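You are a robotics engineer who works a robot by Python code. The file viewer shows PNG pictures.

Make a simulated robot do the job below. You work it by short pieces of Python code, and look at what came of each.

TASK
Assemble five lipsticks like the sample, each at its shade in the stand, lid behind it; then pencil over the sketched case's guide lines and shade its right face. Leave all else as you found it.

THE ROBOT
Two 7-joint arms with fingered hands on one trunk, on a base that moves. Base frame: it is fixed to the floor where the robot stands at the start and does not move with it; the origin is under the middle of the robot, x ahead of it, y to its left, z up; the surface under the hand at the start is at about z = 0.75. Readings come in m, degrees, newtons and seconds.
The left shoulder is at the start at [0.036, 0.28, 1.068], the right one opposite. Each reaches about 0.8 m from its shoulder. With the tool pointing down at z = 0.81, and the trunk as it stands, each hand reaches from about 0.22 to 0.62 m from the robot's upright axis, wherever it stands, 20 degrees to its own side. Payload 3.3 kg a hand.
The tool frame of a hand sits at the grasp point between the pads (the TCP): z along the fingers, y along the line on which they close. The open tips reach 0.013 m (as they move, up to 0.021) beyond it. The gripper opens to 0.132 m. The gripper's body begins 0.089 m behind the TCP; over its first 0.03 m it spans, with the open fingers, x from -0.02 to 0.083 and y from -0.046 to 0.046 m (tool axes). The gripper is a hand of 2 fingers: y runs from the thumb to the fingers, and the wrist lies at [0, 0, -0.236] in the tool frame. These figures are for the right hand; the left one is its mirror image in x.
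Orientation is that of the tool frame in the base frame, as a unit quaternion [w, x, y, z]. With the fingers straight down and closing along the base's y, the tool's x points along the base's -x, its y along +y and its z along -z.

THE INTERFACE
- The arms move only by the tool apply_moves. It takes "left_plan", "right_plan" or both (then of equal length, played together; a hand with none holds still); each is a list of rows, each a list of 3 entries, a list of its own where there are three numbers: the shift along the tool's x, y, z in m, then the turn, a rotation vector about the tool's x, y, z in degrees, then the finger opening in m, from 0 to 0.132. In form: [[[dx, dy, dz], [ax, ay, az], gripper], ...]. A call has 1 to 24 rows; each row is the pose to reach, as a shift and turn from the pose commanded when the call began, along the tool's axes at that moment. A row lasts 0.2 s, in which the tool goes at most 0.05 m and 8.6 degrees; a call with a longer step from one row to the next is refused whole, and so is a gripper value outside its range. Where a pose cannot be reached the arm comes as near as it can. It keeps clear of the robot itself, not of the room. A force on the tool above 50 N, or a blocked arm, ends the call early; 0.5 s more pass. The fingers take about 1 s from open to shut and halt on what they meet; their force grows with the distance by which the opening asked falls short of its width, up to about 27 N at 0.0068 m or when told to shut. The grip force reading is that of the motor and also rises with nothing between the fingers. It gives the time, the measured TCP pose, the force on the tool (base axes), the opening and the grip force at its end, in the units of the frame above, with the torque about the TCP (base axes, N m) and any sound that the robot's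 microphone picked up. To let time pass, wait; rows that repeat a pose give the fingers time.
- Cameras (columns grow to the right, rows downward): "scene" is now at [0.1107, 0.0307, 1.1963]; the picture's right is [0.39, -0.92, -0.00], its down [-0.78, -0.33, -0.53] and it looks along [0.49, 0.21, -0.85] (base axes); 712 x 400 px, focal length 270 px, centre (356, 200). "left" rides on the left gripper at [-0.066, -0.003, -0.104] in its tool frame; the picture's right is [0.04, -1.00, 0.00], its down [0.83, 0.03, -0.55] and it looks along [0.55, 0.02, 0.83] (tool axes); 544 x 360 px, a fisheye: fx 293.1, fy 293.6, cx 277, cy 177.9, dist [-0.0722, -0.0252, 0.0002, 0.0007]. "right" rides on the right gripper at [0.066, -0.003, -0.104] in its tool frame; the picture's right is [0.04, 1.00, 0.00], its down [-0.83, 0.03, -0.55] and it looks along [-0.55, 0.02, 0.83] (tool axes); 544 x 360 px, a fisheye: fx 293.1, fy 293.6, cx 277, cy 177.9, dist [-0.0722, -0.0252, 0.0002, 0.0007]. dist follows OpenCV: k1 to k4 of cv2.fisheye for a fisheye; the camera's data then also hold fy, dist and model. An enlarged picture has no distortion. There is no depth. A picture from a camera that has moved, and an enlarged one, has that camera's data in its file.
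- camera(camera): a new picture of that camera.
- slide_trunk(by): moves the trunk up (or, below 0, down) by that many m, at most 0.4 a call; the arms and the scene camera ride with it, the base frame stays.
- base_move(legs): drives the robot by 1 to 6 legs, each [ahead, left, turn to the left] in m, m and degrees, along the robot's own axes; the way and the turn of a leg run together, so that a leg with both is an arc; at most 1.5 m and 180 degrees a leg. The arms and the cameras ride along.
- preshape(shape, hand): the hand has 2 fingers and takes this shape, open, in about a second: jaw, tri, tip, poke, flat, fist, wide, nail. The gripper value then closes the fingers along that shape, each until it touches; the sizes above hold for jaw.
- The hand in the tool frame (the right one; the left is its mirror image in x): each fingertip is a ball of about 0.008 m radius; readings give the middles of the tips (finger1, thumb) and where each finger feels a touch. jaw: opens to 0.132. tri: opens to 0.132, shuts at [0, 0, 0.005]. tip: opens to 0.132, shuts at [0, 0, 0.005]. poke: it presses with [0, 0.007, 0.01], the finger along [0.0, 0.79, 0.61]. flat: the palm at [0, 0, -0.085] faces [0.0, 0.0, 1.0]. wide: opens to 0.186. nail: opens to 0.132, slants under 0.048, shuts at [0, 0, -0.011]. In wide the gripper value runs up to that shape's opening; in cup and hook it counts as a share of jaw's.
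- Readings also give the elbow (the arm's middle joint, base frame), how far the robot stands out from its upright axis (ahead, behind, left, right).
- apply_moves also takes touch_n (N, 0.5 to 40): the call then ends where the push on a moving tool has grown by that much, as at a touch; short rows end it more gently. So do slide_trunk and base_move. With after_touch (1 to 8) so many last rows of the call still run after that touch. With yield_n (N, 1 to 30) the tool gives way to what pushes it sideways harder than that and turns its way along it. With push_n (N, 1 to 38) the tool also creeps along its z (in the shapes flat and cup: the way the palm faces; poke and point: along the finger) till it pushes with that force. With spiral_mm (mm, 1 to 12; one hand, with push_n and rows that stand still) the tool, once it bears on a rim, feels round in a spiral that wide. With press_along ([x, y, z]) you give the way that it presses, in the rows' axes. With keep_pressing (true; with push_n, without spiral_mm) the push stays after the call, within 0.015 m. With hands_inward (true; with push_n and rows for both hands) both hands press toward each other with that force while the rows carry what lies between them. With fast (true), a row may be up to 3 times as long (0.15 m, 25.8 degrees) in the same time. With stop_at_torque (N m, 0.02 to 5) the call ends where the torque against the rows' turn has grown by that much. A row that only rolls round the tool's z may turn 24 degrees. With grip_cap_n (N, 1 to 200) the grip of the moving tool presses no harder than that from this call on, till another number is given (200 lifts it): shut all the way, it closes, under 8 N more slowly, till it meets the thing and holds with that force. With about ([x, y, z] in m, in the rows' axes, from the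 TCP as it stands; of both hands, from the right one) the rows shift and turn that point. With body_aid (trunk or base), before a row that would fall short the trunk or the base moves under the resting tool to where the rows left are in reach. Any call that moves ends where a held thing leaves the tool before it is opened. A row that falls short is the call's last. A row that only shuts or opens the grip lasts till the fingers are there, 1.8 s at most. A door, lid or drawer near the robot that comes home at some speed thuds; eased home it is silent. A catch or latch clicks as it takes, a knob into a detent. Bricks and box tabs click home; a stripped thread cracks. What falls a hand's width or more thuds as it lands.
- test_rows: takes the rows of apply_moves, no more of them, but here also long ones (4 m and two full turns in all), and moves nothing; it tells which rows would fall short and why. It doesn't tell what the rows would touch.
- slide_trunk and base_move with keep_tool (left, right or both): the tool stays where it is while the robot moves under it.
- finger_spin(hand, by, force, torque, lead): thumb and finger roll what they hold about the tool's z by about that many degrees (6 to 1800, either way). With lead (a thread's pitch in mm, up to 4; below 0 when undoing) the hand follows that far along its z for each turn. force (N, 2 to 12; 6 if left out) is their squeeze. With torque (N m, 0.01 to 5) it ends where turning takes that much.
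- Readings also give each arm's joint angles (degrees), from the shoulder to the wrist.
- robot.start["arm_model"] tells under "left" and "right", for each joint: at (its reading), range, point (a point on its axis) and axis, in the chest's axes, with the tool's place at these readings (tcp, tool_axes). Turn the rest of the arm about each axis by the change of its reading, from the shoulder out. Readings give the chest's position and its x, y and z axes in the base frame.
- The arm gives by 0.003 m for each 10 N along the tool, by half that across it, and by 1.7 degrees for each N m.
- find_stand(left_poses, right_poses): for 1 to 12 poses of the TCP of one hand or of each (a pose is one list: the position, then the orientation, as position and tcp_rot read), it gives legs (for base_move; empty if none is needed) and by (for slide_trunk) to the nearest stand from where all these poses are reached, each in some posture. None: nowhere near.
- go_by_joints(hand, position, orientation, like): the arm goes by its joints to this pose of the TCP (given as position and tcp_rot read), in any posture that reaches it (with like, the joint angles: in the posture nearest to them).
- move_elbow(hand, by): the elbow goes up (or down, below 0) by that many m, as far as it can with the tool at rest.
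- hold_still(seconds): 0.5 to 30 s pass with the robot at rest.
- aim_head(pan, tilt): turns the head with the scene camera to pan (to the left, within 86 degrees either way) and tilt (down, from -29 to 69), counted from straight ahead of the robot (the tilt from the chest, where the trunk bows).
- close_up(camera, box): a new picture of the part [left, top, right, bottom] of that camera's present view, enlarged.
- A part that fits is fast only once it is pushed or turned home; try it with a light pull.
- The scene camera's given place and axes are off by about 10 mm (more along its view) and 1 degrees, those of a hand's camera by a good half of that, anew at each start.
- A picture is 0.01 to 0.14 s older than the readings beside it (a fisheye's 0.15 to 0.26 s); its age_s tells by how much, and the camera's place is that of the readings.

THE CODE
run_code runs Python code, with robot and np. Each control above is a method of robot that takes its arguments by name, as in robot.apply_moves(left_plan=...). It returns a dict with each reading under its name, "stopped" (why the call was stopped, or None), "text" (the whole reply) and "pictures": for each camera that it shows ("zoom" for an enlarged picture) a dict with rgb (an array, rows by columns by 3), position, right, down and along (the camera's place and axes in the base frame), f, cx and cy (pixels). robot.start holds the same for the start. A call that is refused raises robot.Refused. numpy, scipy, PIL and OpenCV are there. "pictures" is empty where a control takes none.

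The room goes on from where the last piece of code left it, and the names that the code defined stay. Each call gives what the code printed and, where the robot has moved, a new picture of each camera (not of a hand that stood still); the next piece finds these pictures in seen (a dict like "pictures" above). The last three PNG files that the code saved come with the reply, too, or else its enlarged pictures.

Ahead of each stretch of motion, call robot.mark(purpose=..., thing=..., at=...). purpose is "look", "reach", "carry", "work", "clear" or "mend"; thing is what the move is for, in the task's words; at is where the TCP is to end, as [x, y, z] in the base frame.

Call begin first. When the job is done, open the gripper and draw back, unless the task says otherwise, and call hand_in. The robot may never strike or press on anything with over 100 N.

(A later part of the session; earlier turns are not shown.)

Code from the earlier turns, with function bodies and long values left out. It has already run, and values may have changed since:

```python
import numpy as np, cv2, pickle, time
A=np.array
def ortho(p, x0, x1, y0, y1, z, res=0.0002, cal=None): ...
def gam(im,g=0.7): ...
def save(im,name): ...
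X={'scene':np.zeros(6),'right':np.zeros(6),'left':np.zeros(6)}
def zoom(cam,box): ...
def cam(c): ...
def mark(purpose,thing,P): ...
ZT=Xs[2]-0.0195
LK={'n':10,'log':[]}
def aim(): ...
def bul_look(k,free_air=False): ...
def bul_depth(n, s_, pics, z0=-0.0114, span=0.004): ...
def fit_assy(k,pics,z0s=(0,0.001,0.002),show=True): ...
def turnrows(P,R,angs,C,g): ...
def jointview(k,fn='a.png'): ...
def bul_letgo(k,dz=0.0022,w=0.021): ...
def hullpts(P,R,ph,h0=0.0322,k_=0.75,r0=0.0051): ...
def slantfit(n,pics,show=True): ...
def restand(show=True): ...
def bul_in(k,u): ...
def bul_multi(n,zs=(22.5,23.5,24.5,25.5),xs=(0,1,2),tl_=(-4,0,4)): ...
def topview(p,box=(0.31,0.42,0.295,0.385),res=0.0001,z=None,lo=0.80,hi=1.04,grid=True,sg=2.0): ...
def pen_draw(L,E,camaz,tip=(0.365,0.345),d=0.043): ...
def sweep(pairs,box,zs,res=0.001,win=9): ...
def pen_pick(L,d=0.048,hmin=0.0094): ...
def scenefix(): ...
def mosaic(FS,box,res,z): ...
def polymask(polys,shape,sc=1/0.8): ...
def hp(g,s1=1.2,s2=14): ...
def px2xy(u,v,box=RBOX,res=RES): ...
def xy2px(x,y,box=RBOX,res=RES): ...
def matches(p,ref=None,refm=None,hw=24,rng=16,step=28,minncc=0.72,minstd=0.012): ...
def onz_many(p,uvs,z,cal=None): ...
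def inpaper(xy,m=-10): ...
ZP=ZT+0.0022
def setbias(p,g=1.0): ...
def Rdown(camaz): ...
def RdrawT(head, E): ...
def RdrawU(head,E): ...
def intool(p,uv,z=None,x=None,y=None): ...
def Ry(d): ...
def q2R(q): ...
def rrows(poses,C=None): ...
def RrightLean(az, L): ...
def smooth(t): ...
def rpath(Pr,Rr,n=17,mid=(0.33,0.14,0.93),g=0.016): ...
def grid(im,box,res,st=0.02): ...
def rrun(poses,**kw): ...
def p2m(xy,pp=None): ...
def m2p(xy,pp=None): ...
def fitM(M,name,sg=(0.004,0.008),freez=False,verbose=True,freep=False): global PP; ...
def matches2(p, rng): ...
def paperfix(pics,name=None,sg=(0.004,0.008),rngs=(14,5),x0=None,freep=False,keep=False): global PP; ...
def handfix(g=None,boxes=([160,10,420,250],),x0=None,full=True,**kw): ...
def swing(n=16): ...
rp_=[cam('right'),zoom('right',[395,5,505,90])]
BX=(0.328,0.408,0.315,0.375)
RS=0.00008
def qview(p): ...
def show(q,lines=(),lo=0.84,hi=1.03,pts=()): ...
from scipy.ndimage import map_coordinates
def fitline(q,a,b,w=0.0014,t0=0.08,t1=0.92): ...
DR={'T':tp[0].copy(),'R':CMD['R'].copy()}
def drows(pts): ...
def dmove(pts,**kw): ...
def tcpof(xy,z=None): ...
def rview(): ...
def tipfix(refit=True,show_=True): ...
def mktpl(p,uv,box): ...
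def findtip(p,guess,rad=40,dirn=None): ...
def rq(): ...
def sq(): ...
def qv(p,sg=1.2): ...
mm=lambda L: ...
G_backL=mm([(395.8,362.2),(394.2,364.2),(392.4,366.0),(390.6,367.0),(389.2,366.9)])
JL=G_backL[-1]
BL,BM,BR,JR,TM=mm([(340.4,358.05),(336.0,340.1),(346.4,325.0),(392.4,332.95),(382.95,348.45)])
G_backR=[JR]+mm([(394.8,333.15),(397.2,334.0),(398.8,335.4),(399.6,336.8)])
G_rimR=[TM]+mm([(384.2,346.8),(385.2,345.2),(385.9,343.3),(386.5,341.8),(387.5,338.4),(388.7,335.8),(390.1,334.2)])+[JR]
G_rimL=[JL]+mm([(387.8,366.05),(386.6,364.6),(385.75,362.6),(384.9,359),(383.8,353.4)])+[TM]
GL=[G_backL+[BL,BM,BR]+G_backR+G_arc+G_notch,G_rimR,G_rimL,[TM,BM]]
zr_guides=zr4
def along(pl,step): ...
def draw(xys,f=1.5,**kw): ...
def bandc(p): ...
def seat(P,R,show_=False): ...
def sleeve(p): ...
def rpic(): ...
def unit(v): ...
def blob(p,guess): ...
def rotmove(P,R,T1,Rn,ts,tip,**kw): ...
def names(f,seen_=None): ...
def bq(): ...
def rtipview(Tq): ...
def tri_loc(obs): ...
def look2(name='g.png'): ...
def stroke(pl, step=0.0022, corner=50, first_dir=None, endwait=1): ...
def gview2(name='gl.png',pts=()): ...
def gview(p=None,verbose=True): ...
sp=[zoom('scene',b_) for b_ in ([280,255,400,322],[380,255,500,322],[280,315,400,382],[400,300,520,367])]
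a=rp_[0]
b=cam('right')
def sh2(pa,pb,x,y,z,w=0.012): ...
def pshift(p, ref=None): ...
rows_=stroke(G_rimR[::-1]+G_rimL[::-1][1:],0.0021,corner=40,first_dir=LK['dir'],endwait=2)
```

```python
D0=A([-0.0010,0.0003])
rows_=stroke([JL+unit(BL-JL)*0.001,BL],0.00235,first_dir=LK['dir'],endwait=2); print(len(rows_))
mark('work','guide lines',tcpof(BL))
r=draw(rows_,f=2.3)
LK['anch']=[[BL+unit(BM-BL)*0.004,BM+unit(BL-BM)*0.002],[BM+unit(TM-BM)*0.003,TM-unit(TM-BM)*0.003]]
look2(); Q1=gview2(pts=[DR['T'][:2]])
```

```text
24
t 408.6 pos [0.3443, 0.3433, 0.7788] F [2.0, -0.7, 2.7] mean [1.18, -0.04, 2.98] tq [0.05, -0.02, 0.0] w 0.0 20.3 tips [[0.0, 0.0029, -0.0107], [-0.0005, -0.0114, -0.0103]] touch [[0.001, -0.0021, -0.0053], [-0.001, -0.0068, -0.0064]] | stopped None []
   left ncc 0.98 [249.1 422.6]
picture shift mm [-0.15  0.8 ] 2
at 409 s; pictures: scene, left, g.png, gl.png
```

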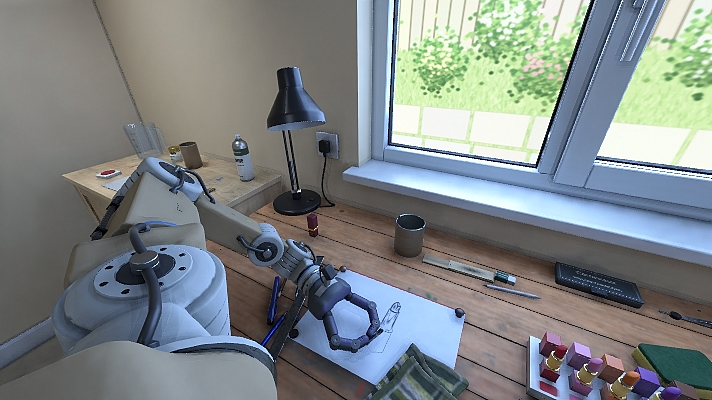

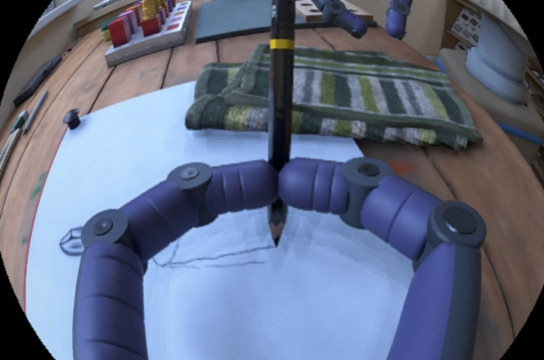

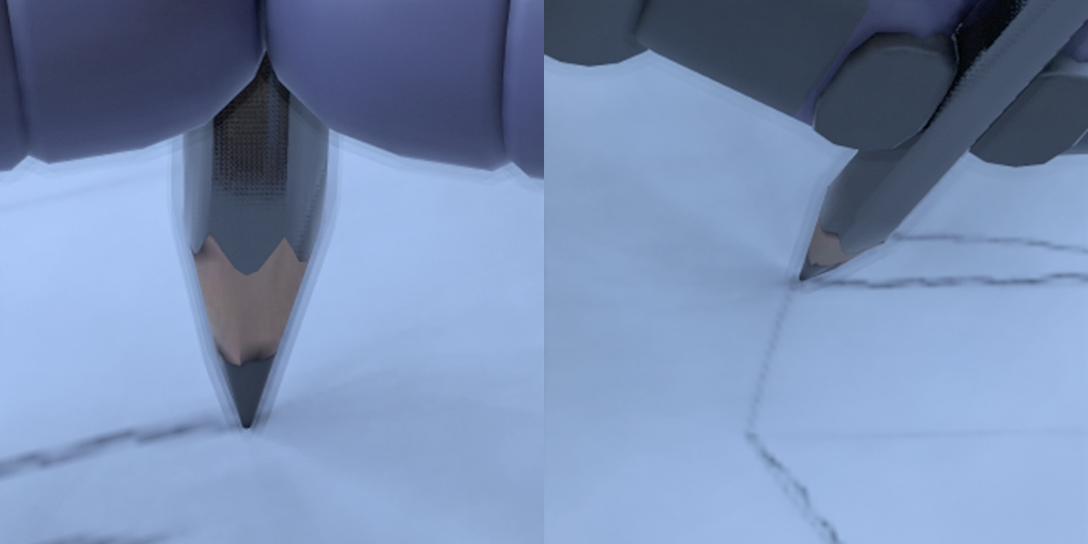

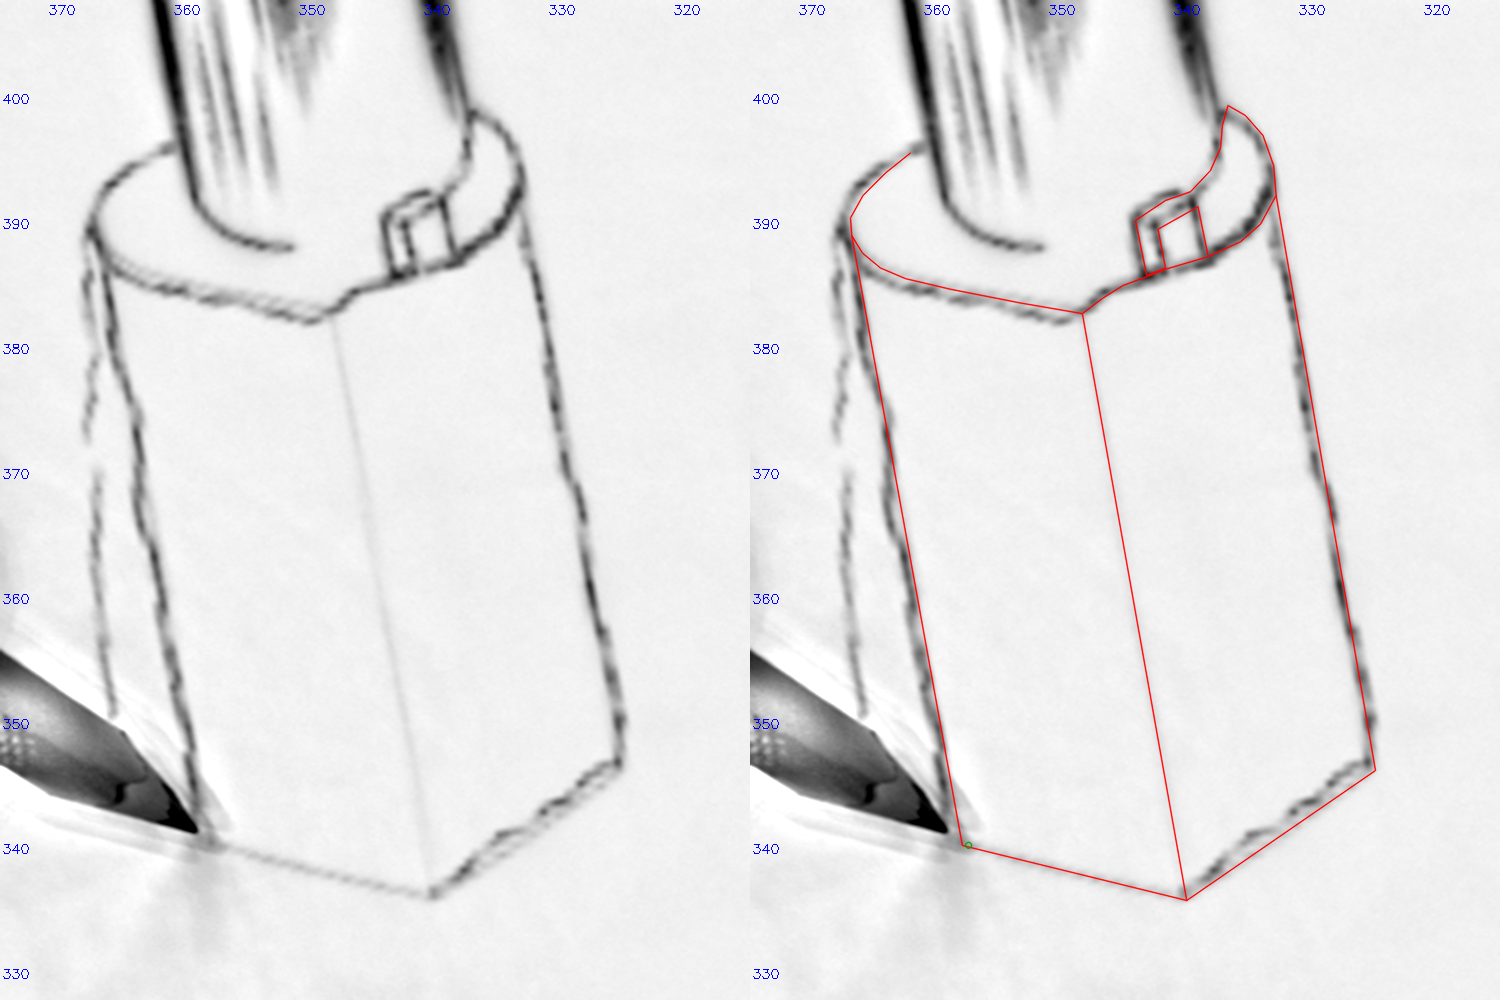

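```python
D0=A([0.0001,0.0009]); KK=A([0.0011,0.0012])
rows_=[BL+A([-0.0012,-0.0014])]+stroke([BL,BM],0.0021,endwait=2); print(len(rows_))
mark('work','guide lines',tcpof(BM))
r=draw(rows_,f=2.0)
LK['anch']=[[BM+unit(TM-BM)*0.025,TM-unit(TM-BM)*0.003],mm([(392,359.1),(389.8,357.7),(388.7,355.8),(388.1,353),(388.0,351.4)])]
print(pshift(zr_guides)[0]*1000)
look2(); Q1=gview2(pts=[DR['T'][:2]])
```

```text
12
t 411.4 pos [0.3387, 0.3233, 0.7788] F [-0.7, 0.5, 1.7] mean [0.35, 0.2, 1.52] tq [0.06, 0.02, 0.0] w 0.0 20.3 tips [[0.0004, 0.0028, -0.0115], [-0.0005, -0.0114, -0.0103]] touch [[-0.0015, -0.0025, -0.0037], [-0.0011, -0.007, -0.0071]] | stopped None []
[-0.05 -0.1 ]
   left ncc 0.98 [258.7 429.8]
picture shift mm [-0.    0.95] 2
at 411 s; pictures: scene, left, g.png, gl.png
```

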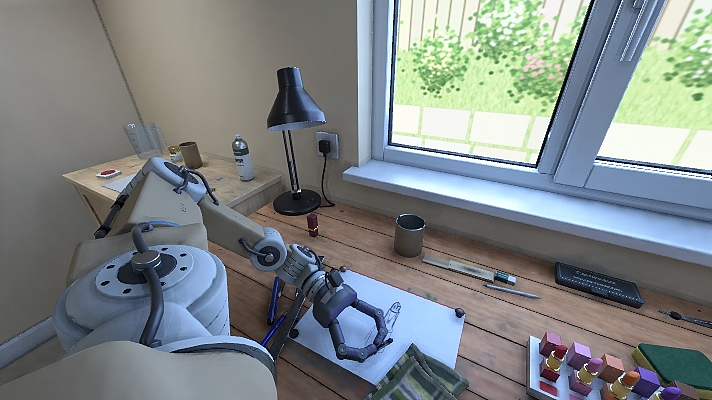

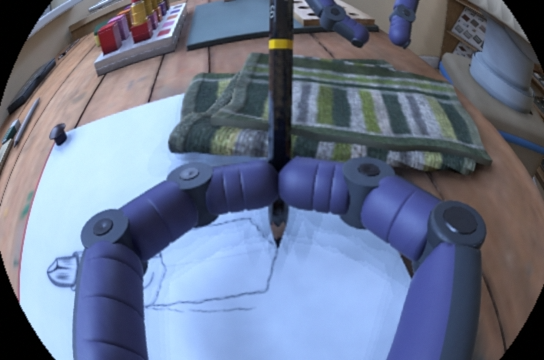

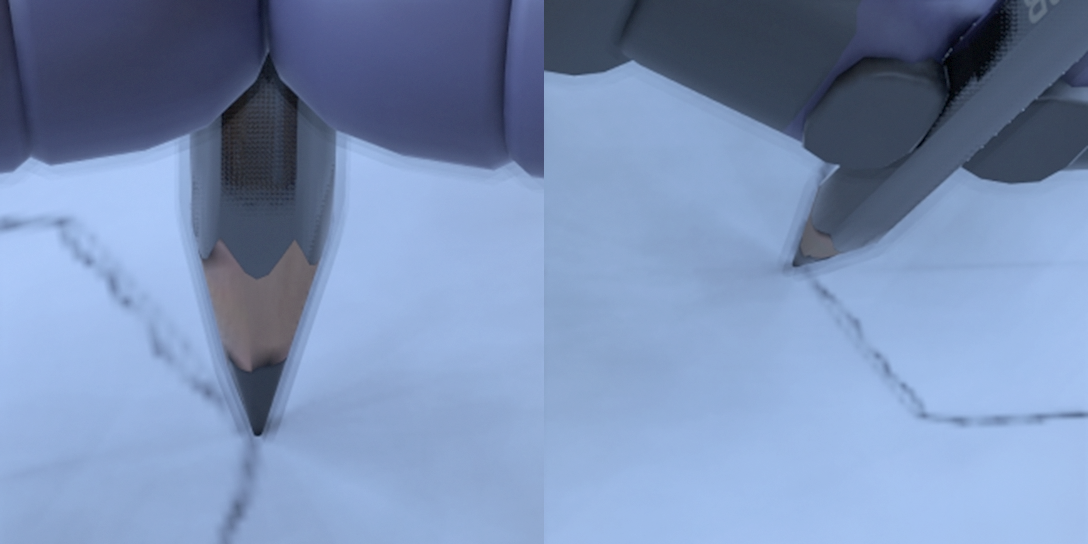

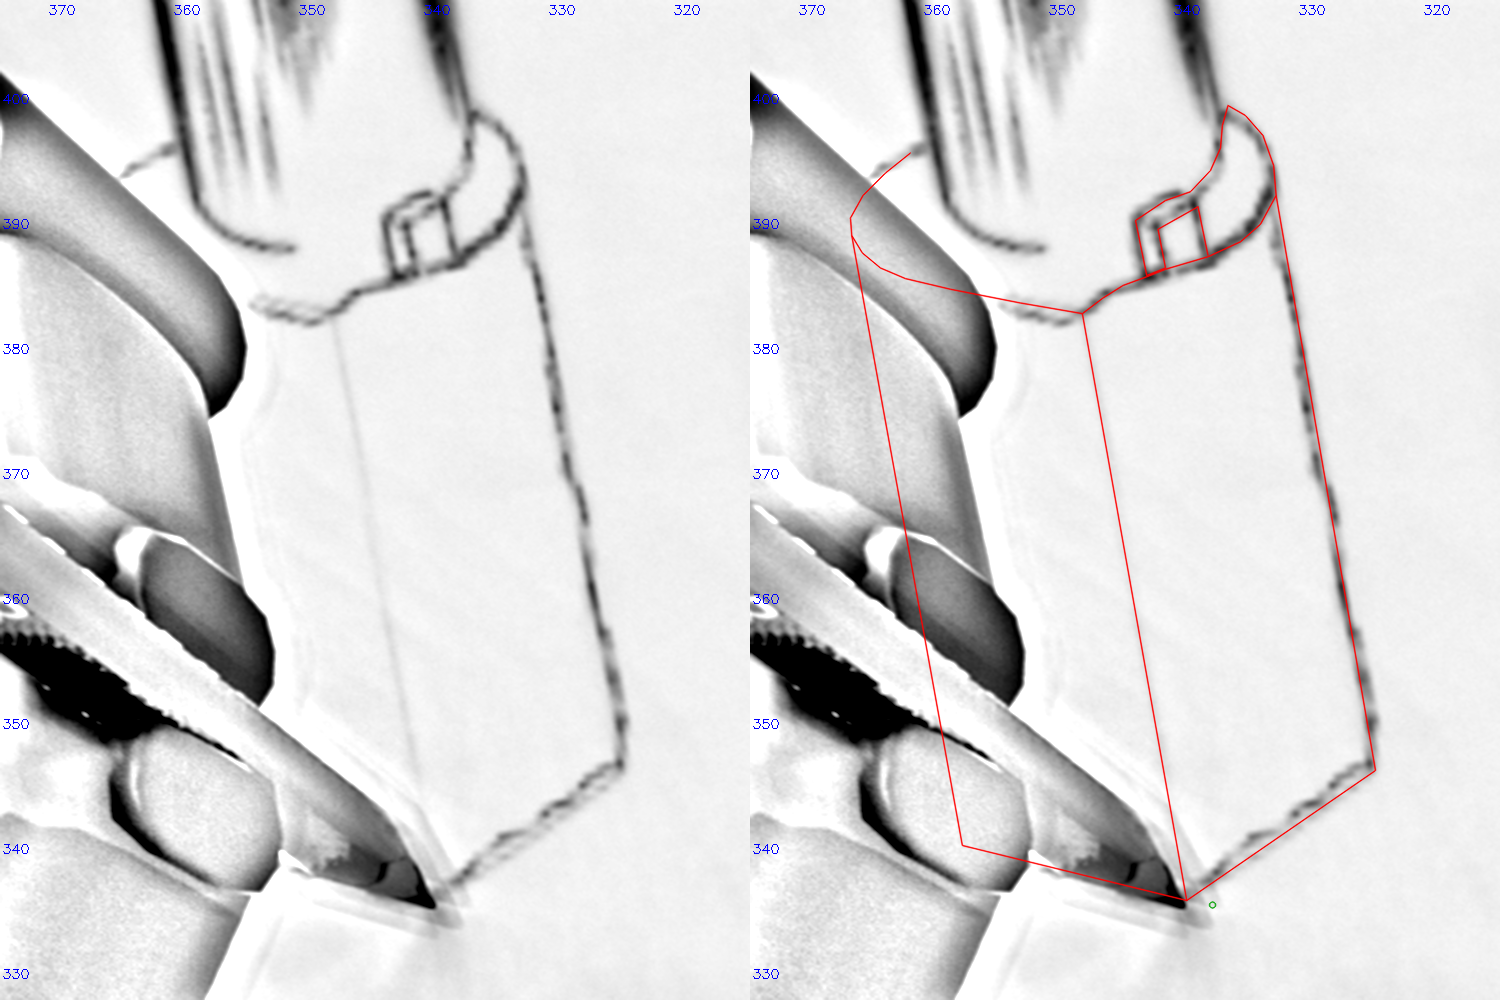

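```python
D0=A([-0.0006,0.0010])
rows_=stroke([BM,TM],0.0023,first_dir=LK['dir'],endwait=2); print(len(rows_))
mark('work','guide lines',tcpof(TM))
r=draw(rows_,f=2.2)
Qprev=Q1.copy()
def pshift(p,ref=None):
    # the view's shift against an earlier aligned top view, from the patches that the hand does not hide
    q=hp(ortho(p,*BX,ZP,RS).astype(np.float32).mean(2),1.5,14); q0=LK['qref']; out=[]
    for v in range(70,940,60):
        for u in range(70,690,60):
            a=q0[v-45:v+45,u-45:u+45]
            if not LK['qok'][v,u] or a.std()<0.018: continue
            r=cv2.matchTemplate(q[v-70:v+70,u-70:u+70],a,cv2.TM_CCOEFF_NORMED); j,i=np.unravel_index(np.argmax(r),r.shape)
            if r[j,i]>0.88 and (r>r[j,i]-0.03).sum()<70: out.append([-(j-25)*RS,-(i-25)*RS])
    return A(out)
def setref(p,sh,okpoly=None):
    LK['qref']=hp(ortho(p,BX[0]+sh[0],BX[1]+sh[0],BX[2]+sh[1],BX[3]+sh[1],ZP,RS).astype(np.float32).mean(2),1.5,14); LK['qok']=np.ones((1001,751),bool)
    if okpoly is not None: LK['qok'][:]=False; LK['qok'][okpoly]=True
setref(LK['gp'],LK['sh'],np.s_[:,380:]); LK['qok'][:200,200:]=True; LK['qok'][780:,:520]=False
look2(); Q1=gview2(pts=[DR['T'][:2]])
```

```text
24
t 416.5 pos [0.3877, 0.3325, 0.7795] F [-0.4, 0.5, 2.6] mean [-0.4, -0.15, 1.74] tq [0.07, 0.0, 0.02] w 0.0 19.8 tips [[0.0, 0.0028, -0.01], [-0.0005, -0.0114, -0.0103]] touch [[-0.0006, -0.0022, -0.0042], [0.0, -0.0072, -0.0074]] | stopped None []
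   left ncc 0.97 [279.2 407.3]
picture shift mm [0.32 1.12] 31
at 416 s; pictures: scene, left, g.png, gl.png
```

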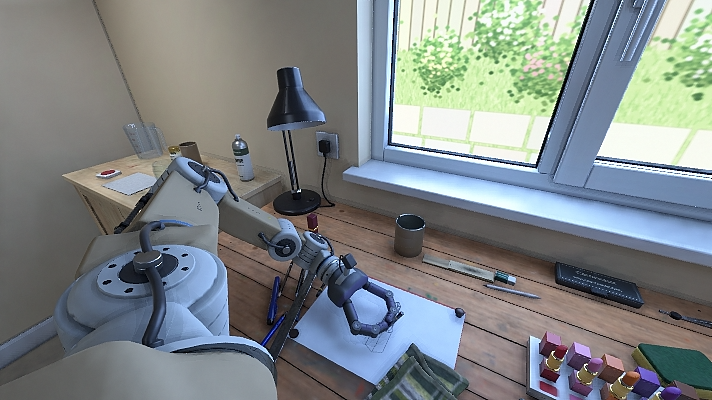

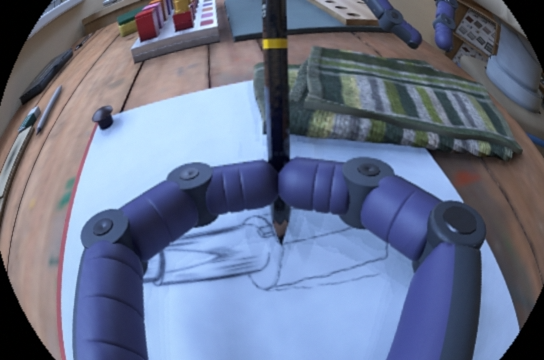

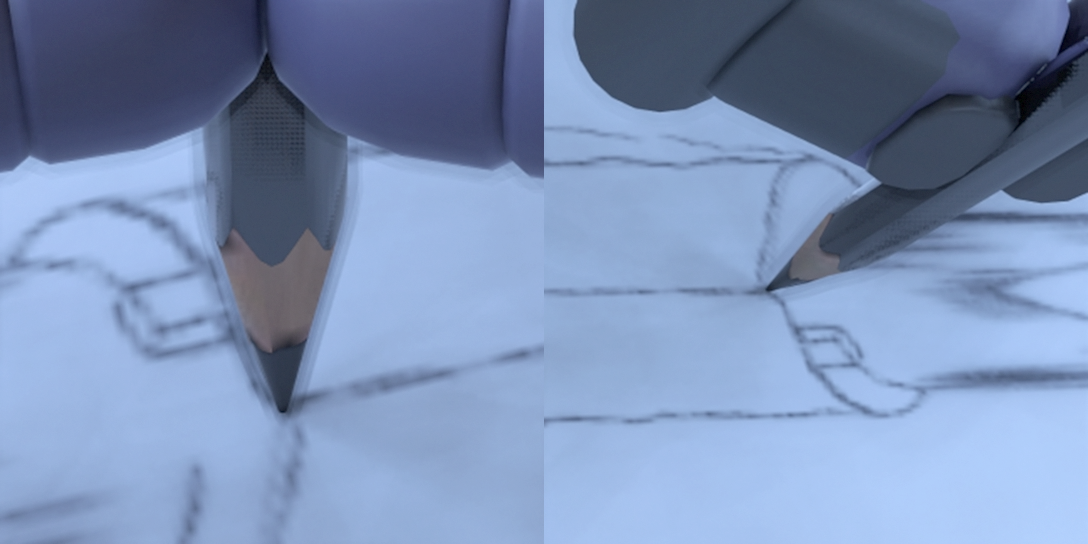

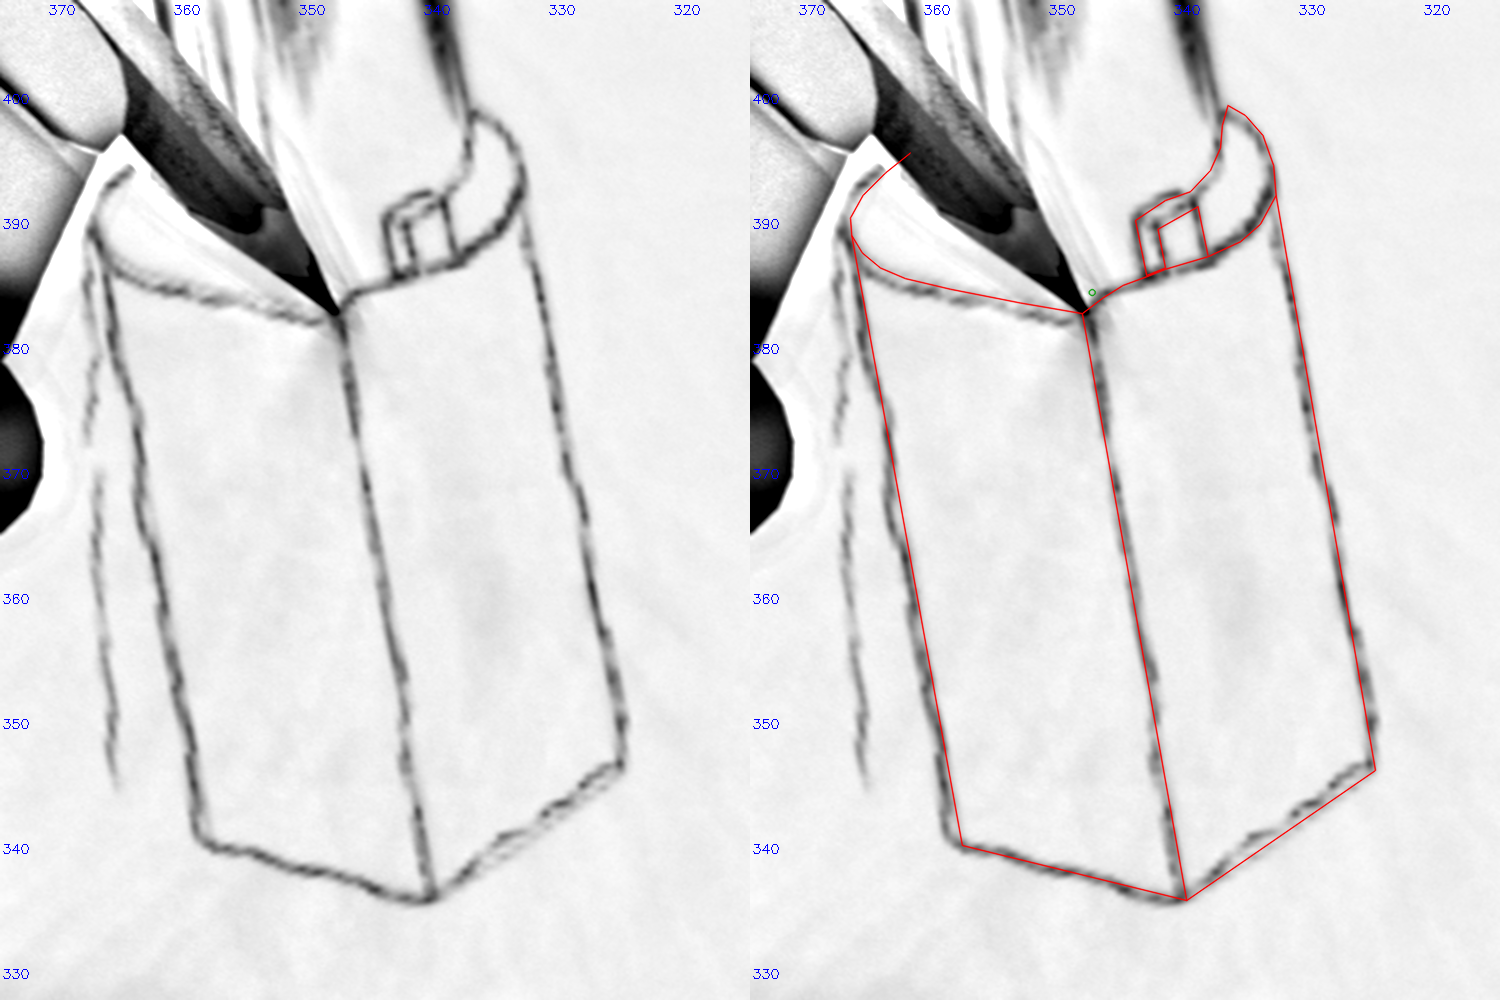

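```python
KM=A([[0.0015,0],[0.0004,0.00165]]); D0=A([-0.00065,0.0006]); FS_={'s':A([0.9,0.15])}
def lead(p,d,w=0.6,tau=1.5):
    FS_['s']=FS_['s']+(d-FS_['s'])*(1-np.exp(-0.2/tau)); return p+KM@(w*d+(1-w)*FS_['s'])-D0
def stroke(pl,step=0.0026,corner=50,endwait=1):
    pl=[A(p) for p in pl]; parts=[[pl[0]]]; pd=LK['dir']
    for i in range(1,len(pl)):
        parts[-1].append(pl[i])
        if i<len(pl)-1 and np.degrees(np.arccos(np.clip(unit(pl[i]-pl[i-1])@unit(pl[i+1]-pl[i]),-1,1)))>corner: parts.append([pl[i]])
    out=[]
    for part in parts:
        q=[part[0]]+along(part,step)
        if unit(q[1]-q[0])@pd<0.6: out.append(lead(q[0],0.7*unit(q[1]-q[0])+0.3*pd))
        for i in range(1,len(q)): out.append(lead(q[i],unit(q[min(i+1,len(q)-1)]-q[i-1])))
        pd=unit(q[-1]-q[-2])
    LK['dir']=pd
    return out+[out[-1]]*endwait
def seatok():
    zl=zoom('left',[245,190,315,260]); a=findtip(zl,(262,415),40); print(); return 236<a[0]<292 and 392<a[1]<442
mark('work','guide lines',tcpof(G_backR[-1]))
for pl,f in ((G_rimL[::-1]+G_backL[::-1][1:]+G_backL[1:],2.3),([JL,BL],2.6),([BL,BM,BR],2.3),([BR]+G_backR,2.6)):
    rows_=stroke(pl); print(len(rows_)); r=draw(rows_,f=f)
    if r['stopped'] or not seatok(): print('halt'); break
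look2(); Q1=gview2(pts=[DR['T'][:2]])
```

```text
19
t 420.5 pos [0.3921, 0.3528, 0.7794] F [1.7, 0.1, 0.8] mean None tq [0.01, -0.03, -0.01] w 0.0 19.9 tips [[0.0, 0.0028, -0.01], [-0.0005, -0.0114, -0.0103]] touch [[-0.0003, -0.0019, -0.0045], [-0.0008, -0.0068, -0.0055]] | stopped None []
   left ncc 0.98 [265.7 409.5]
21
t 425.1 pos [0.3434, 0.3428, 0.78] F [0.2, 0.1, 0.3] mean None tq [0.02, -0.01, 0.01] w 0.0 20.7 tips [[0.0, 0.0028, -0.01], [-0.0005, -0.0114, -0.0103]] touch [[0.0, -0.0018, -0.0033], [-0.0007, -0.0065, -0.0059]] | stopped None []
   left ncc 0.98 [258.  417.5]
17
t 428.6 pos [0.3498, 0.3083, 0.779] F [-0.3, 0.4, 3.1] mean None tq [0.05, 0.04, 0.0] w 0.0 19.9 tips [[0.0, 0.0028, -0.01], [-0.0005, -0.0114, -0.0103]] touch [[-0.0018, -0.0027, -0.0037], [-0.0006, -0.0071, -0.0061]] | stopped None []
   left ncc 0.98 [265.1 420.3]
24
t 433.8 pos [0.4044, 0.3226, 0.7798] F [-0.4, -2.4, 3.7] mean None tq [0.04, 0.02, -0.01] w 0.0 20.1 tips [[0.0, 0.0028, -0.01], [-0.0005, -0.0114, -0.0103]] touch [[0.0001, -0.0024, -0.0037], [0.0013, -0.0067, -0.0062]] | stopped None []
   left ncc 0.96 [274.3 398.5]
   left ncc 0.96 [274.3 398.5]
picture shift mm [0.56 1.52] 26
at 434 s; pictures: scene, left, g.png, gl.png
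```

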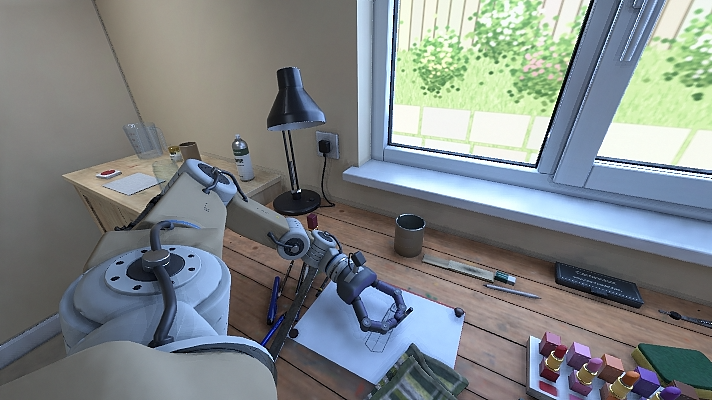

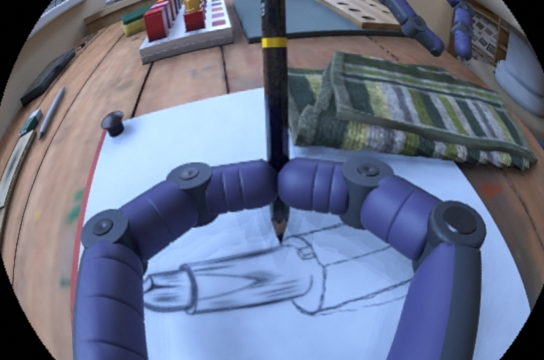

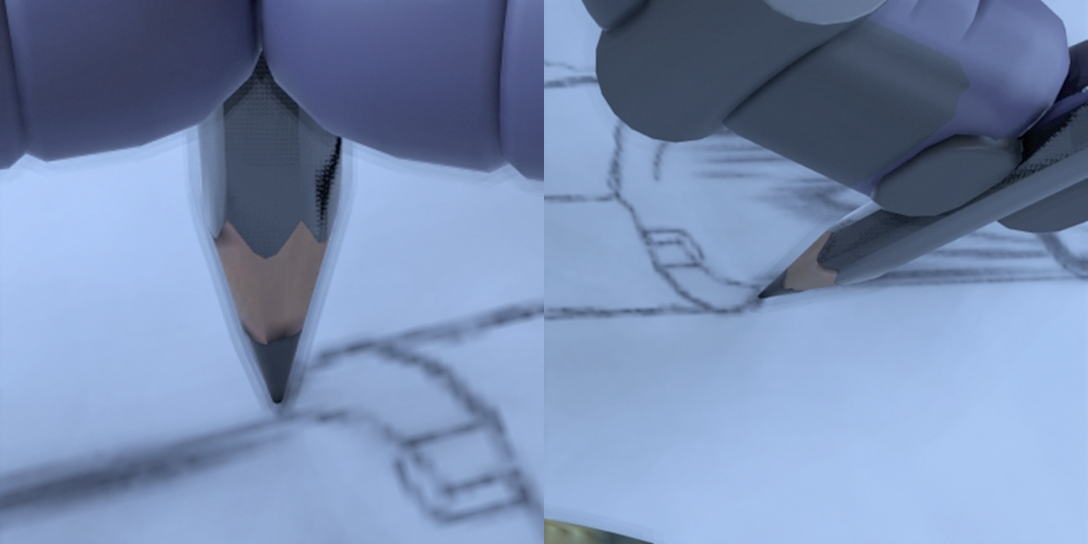

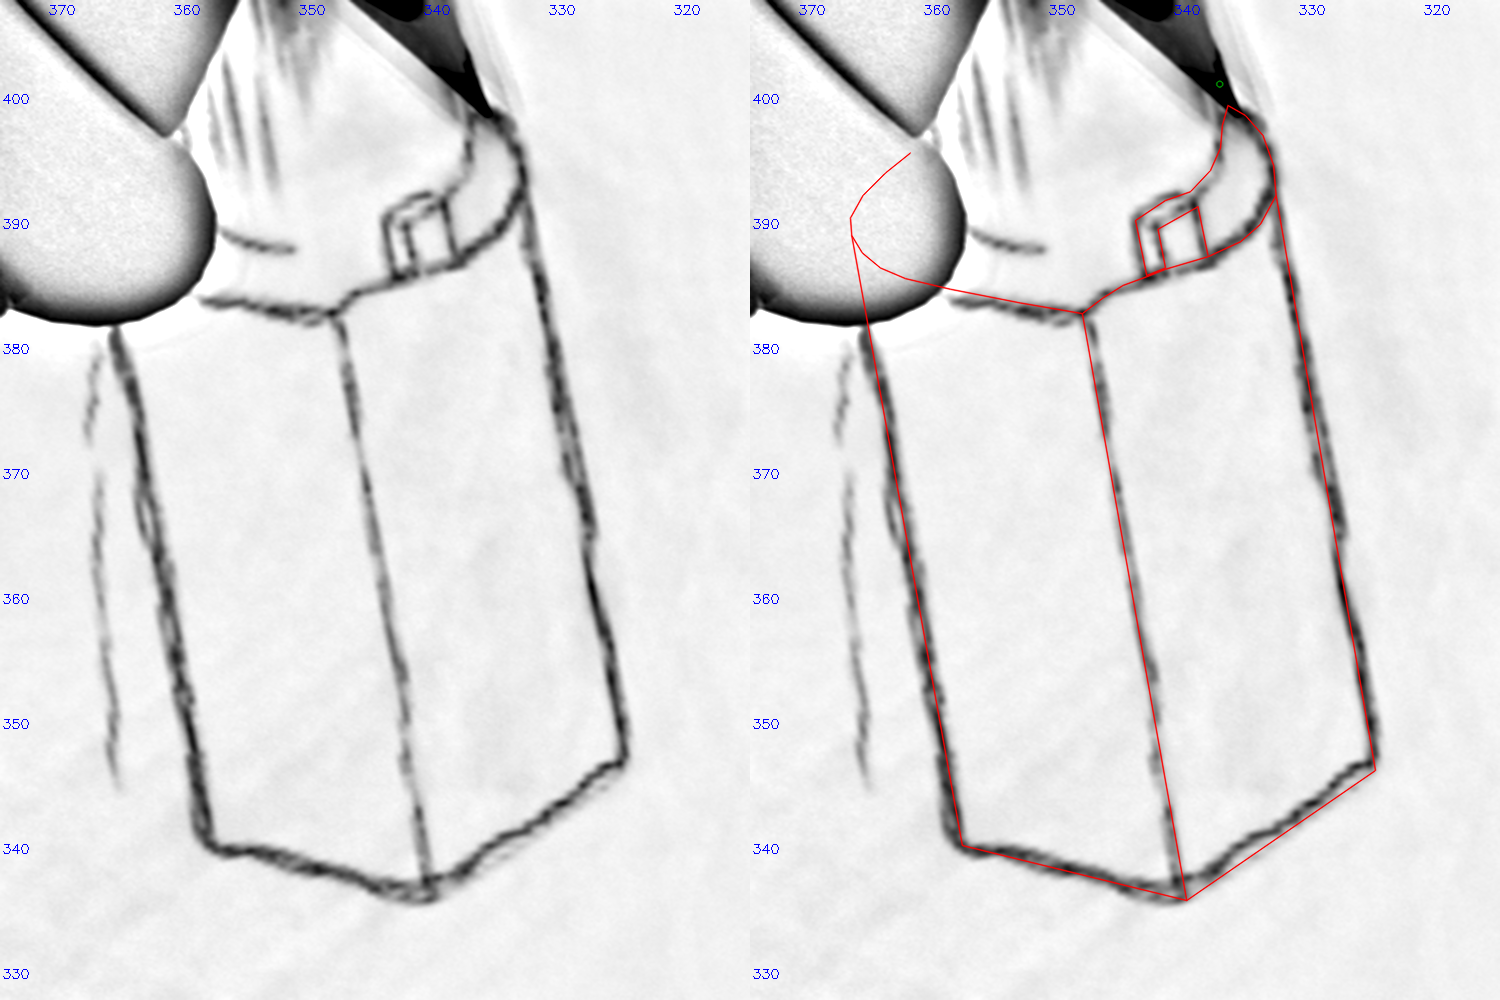

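```python
UL=unit(unit(JR-BR)+unit(TM-BM)); NL=A([-UL[1],UL[0]]); WID=(BM-BR)@NL
rimw=A([(p-BR)@NL for p in G_rimR[::-1]]); riml=A([(p-BR)@UL for p in G_rimR[::-1]])
def ends(w,mb=0.0,mt=0.0):
    lb=(BM-BR)@UL*w/WID; lt=np.interp(w,rimw,riml); return BR+NL*w+UL*(lb+mb),BR+NL*w+UL*(lt-mt)
def hatch(ws,up,n=6,mb=-0.0002,mt=0.0002):
    out=[]
    for w in ws:
        a,b=ends(w,mb,mt); a,b=(a,b) if up else (b,a); d=unit(b-a)
        for i in range(1,n+1): out.append(lead(a+(b-a)*(1-np.cos(np.pi*i/n))/2,d))
        LK['dir']=d; up=not up
    return out,up
print(WID,rimw*1000)
mark('work','right face of the case',tcpof(TM))
pre=stroke(G_backR[::-1]+[ends(0.0005,0,0.0008)[1]],0.0026,endwait=0); print(len(pre))
hs,UPN=hatch([0.0005,0.00095,0.0014],False); rows_=pre+hs; print(len(rows_))
r=draw(rows_[:24],f=2.5)
seatok(); LK['k']=31; Q1=gview2(pts=[DR['T'][:2]])
```

```text
0.01666920833901415 [-0.1137  1.5147  3.3324  6.1006  9.6222 11.2033 13.1956 14.9443 16.7854]
5
23
t 438.7 pos [0.348, 0.3111, 0.7792] F [1.8, -0.6, 2.7] mean None tq [0.04, -0.05, -0.01] w 0.0 20.2 tips [[0.0, 0.0028, -0.01], [-0.0005, -0.0114, -0.0103]] touch [[-0.0003, -0.0011, -0.0051], [-0.0021, -0.007, -0.0063]] | stopped None []
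   left ncc 0.98 [261.9 403.2]
picture shift mm [0.52 1.44] 4
at 439 s; pictures: scene, left, gl.png
```

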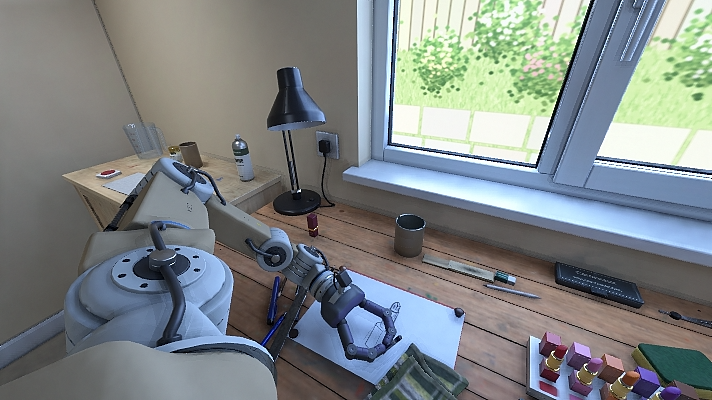

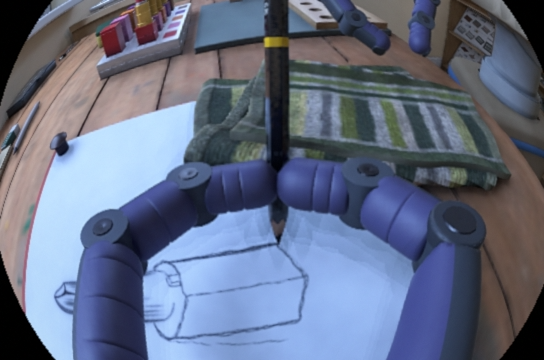

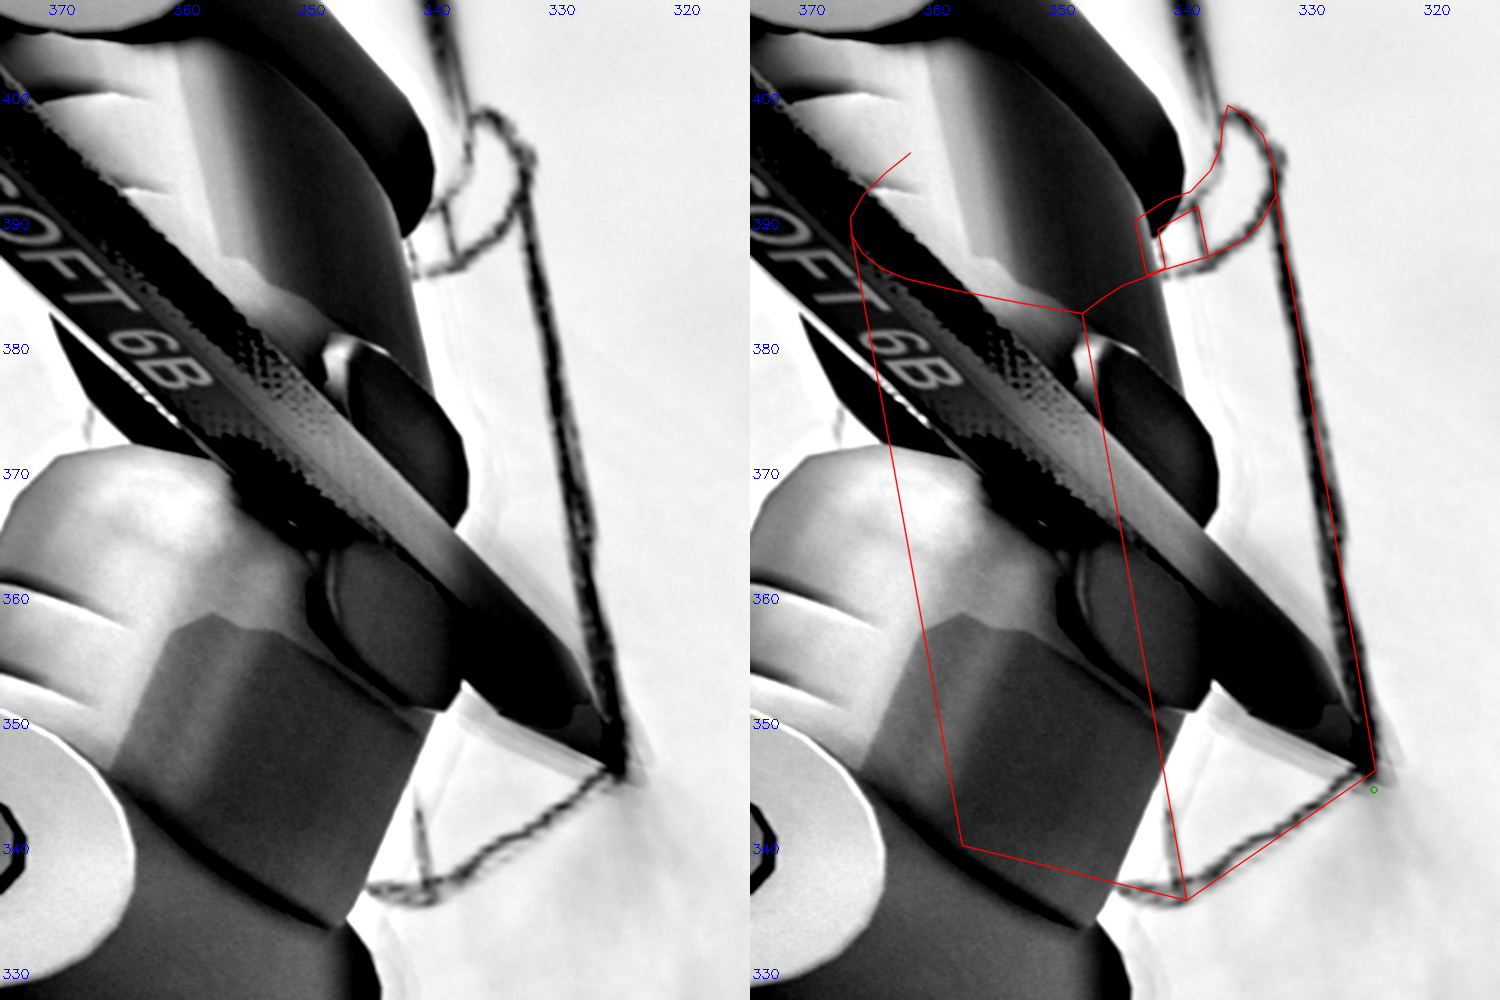

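```python
D0=A([-0.0008,0.0002]); WN=0.0014
setref(LK['gp'],LK['sh']); LK['qref']=hp(ortho(zr_guides,*BX,ZP,RS).astype(np.float32).mean(2),1.5,14); 
def shade(ncalls,sp=0.0005,f=2.5,wmax=None):
    global WN,UPN
    for k in range(ncalls):
        ws=[WN+sp*i for i in range(4) if WN+sp*i<=(wmax or WID)]
        if not ws: break
        hs,UPN=hatch(ws,UPN,mb=0.0001,mt=0.0002); WN=ws[-1]+sp
        r=draw(hs,f=f)
        if r['stopped'] or not seatok(): print('halt'); break
def lview():
    # the left camera sees the shaded part between the fingers
    p=zoom('left',[130,205,430,345]); return p
def seatok():
    zl=zoom('left',[245,190,315,260]); a=findtip(zl,(262,410),40); print(); return 236<a[0]<292 and 380<a[1]<442
def gview(p=None,verbose=True):
    p=rpic() if p is None else p; sh=LK['sh']
    o_=pshift(p)
    if len(o_)>=2: sh=np.median(o_,0)
    LK['sh']=sh; LK['gp']=p; print('picture shift mm',(sh*1000).round(2),len(o_))
    im=ortho(p,BX[0]+sh[0],BX[1]+sh[0],BX[2]+sh[1],BX[3]+sh[1],ZP,RS).astype(np.float32).mean(2)[:1000,:750]
    return cv2.GaussianBlur(im,(0,0),0.8)/np.median(im[300:800,700:745])
def gview2(name='gl.png',pts=()):
    Q=gview(); save(np.hstack([show(Q,lo=0.2),show(Q,GL,lo=0.2,pts=pts)]),name); return Q
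LK['qok'][:]=False; LK['qok'][:140,200:520]=True; LK['qok'][:260,200:320]=True
shade(2)
Q1=gview2(pts=[DR['T'][:2]]); save(cv2.resize(gam(lview()['rgb'],0.8),None,fx=2,fy=2,interpolation=cv2.INTER_CUBIC),'lv.png')
```

```text
t 443.9 pos [0.3479, 0.3113, 0.7793] F [1.4, 0.2, 3.2] mean None tq [0.05, -0.03, 0.01] w 0.0 19.7 tips [[0.0, 0.0028, -0.01], [-0.0005, -0.0114, -0.0103]] touch [[0.0, -0.0003, -0.0052], [-0.0013, -0.007, -0.0061]] | stopped None []
   left ncc 0.94 [264.2 398.6]
t 449.1 pos [0.3478, 0.3152, 0.7792] F [1.8, -0.3, 3.0] mean None tq [0.06, -0.04, -0.03] w 0.0 19.9 tips [[0.0, 0.0028, -0.01], [-0.0005, -0.0114, -0.0103]] touch [[-0.0003, -0.0008, -0.0044], [-0.0005, -0.0071, -0.0061]] | stopped None []
   left ncc 0.97 [265.4 399.5]
picture shift mm [0.6  1.56] 2
at 449 s; pictures: scene, left, gl.png, lv.png
```

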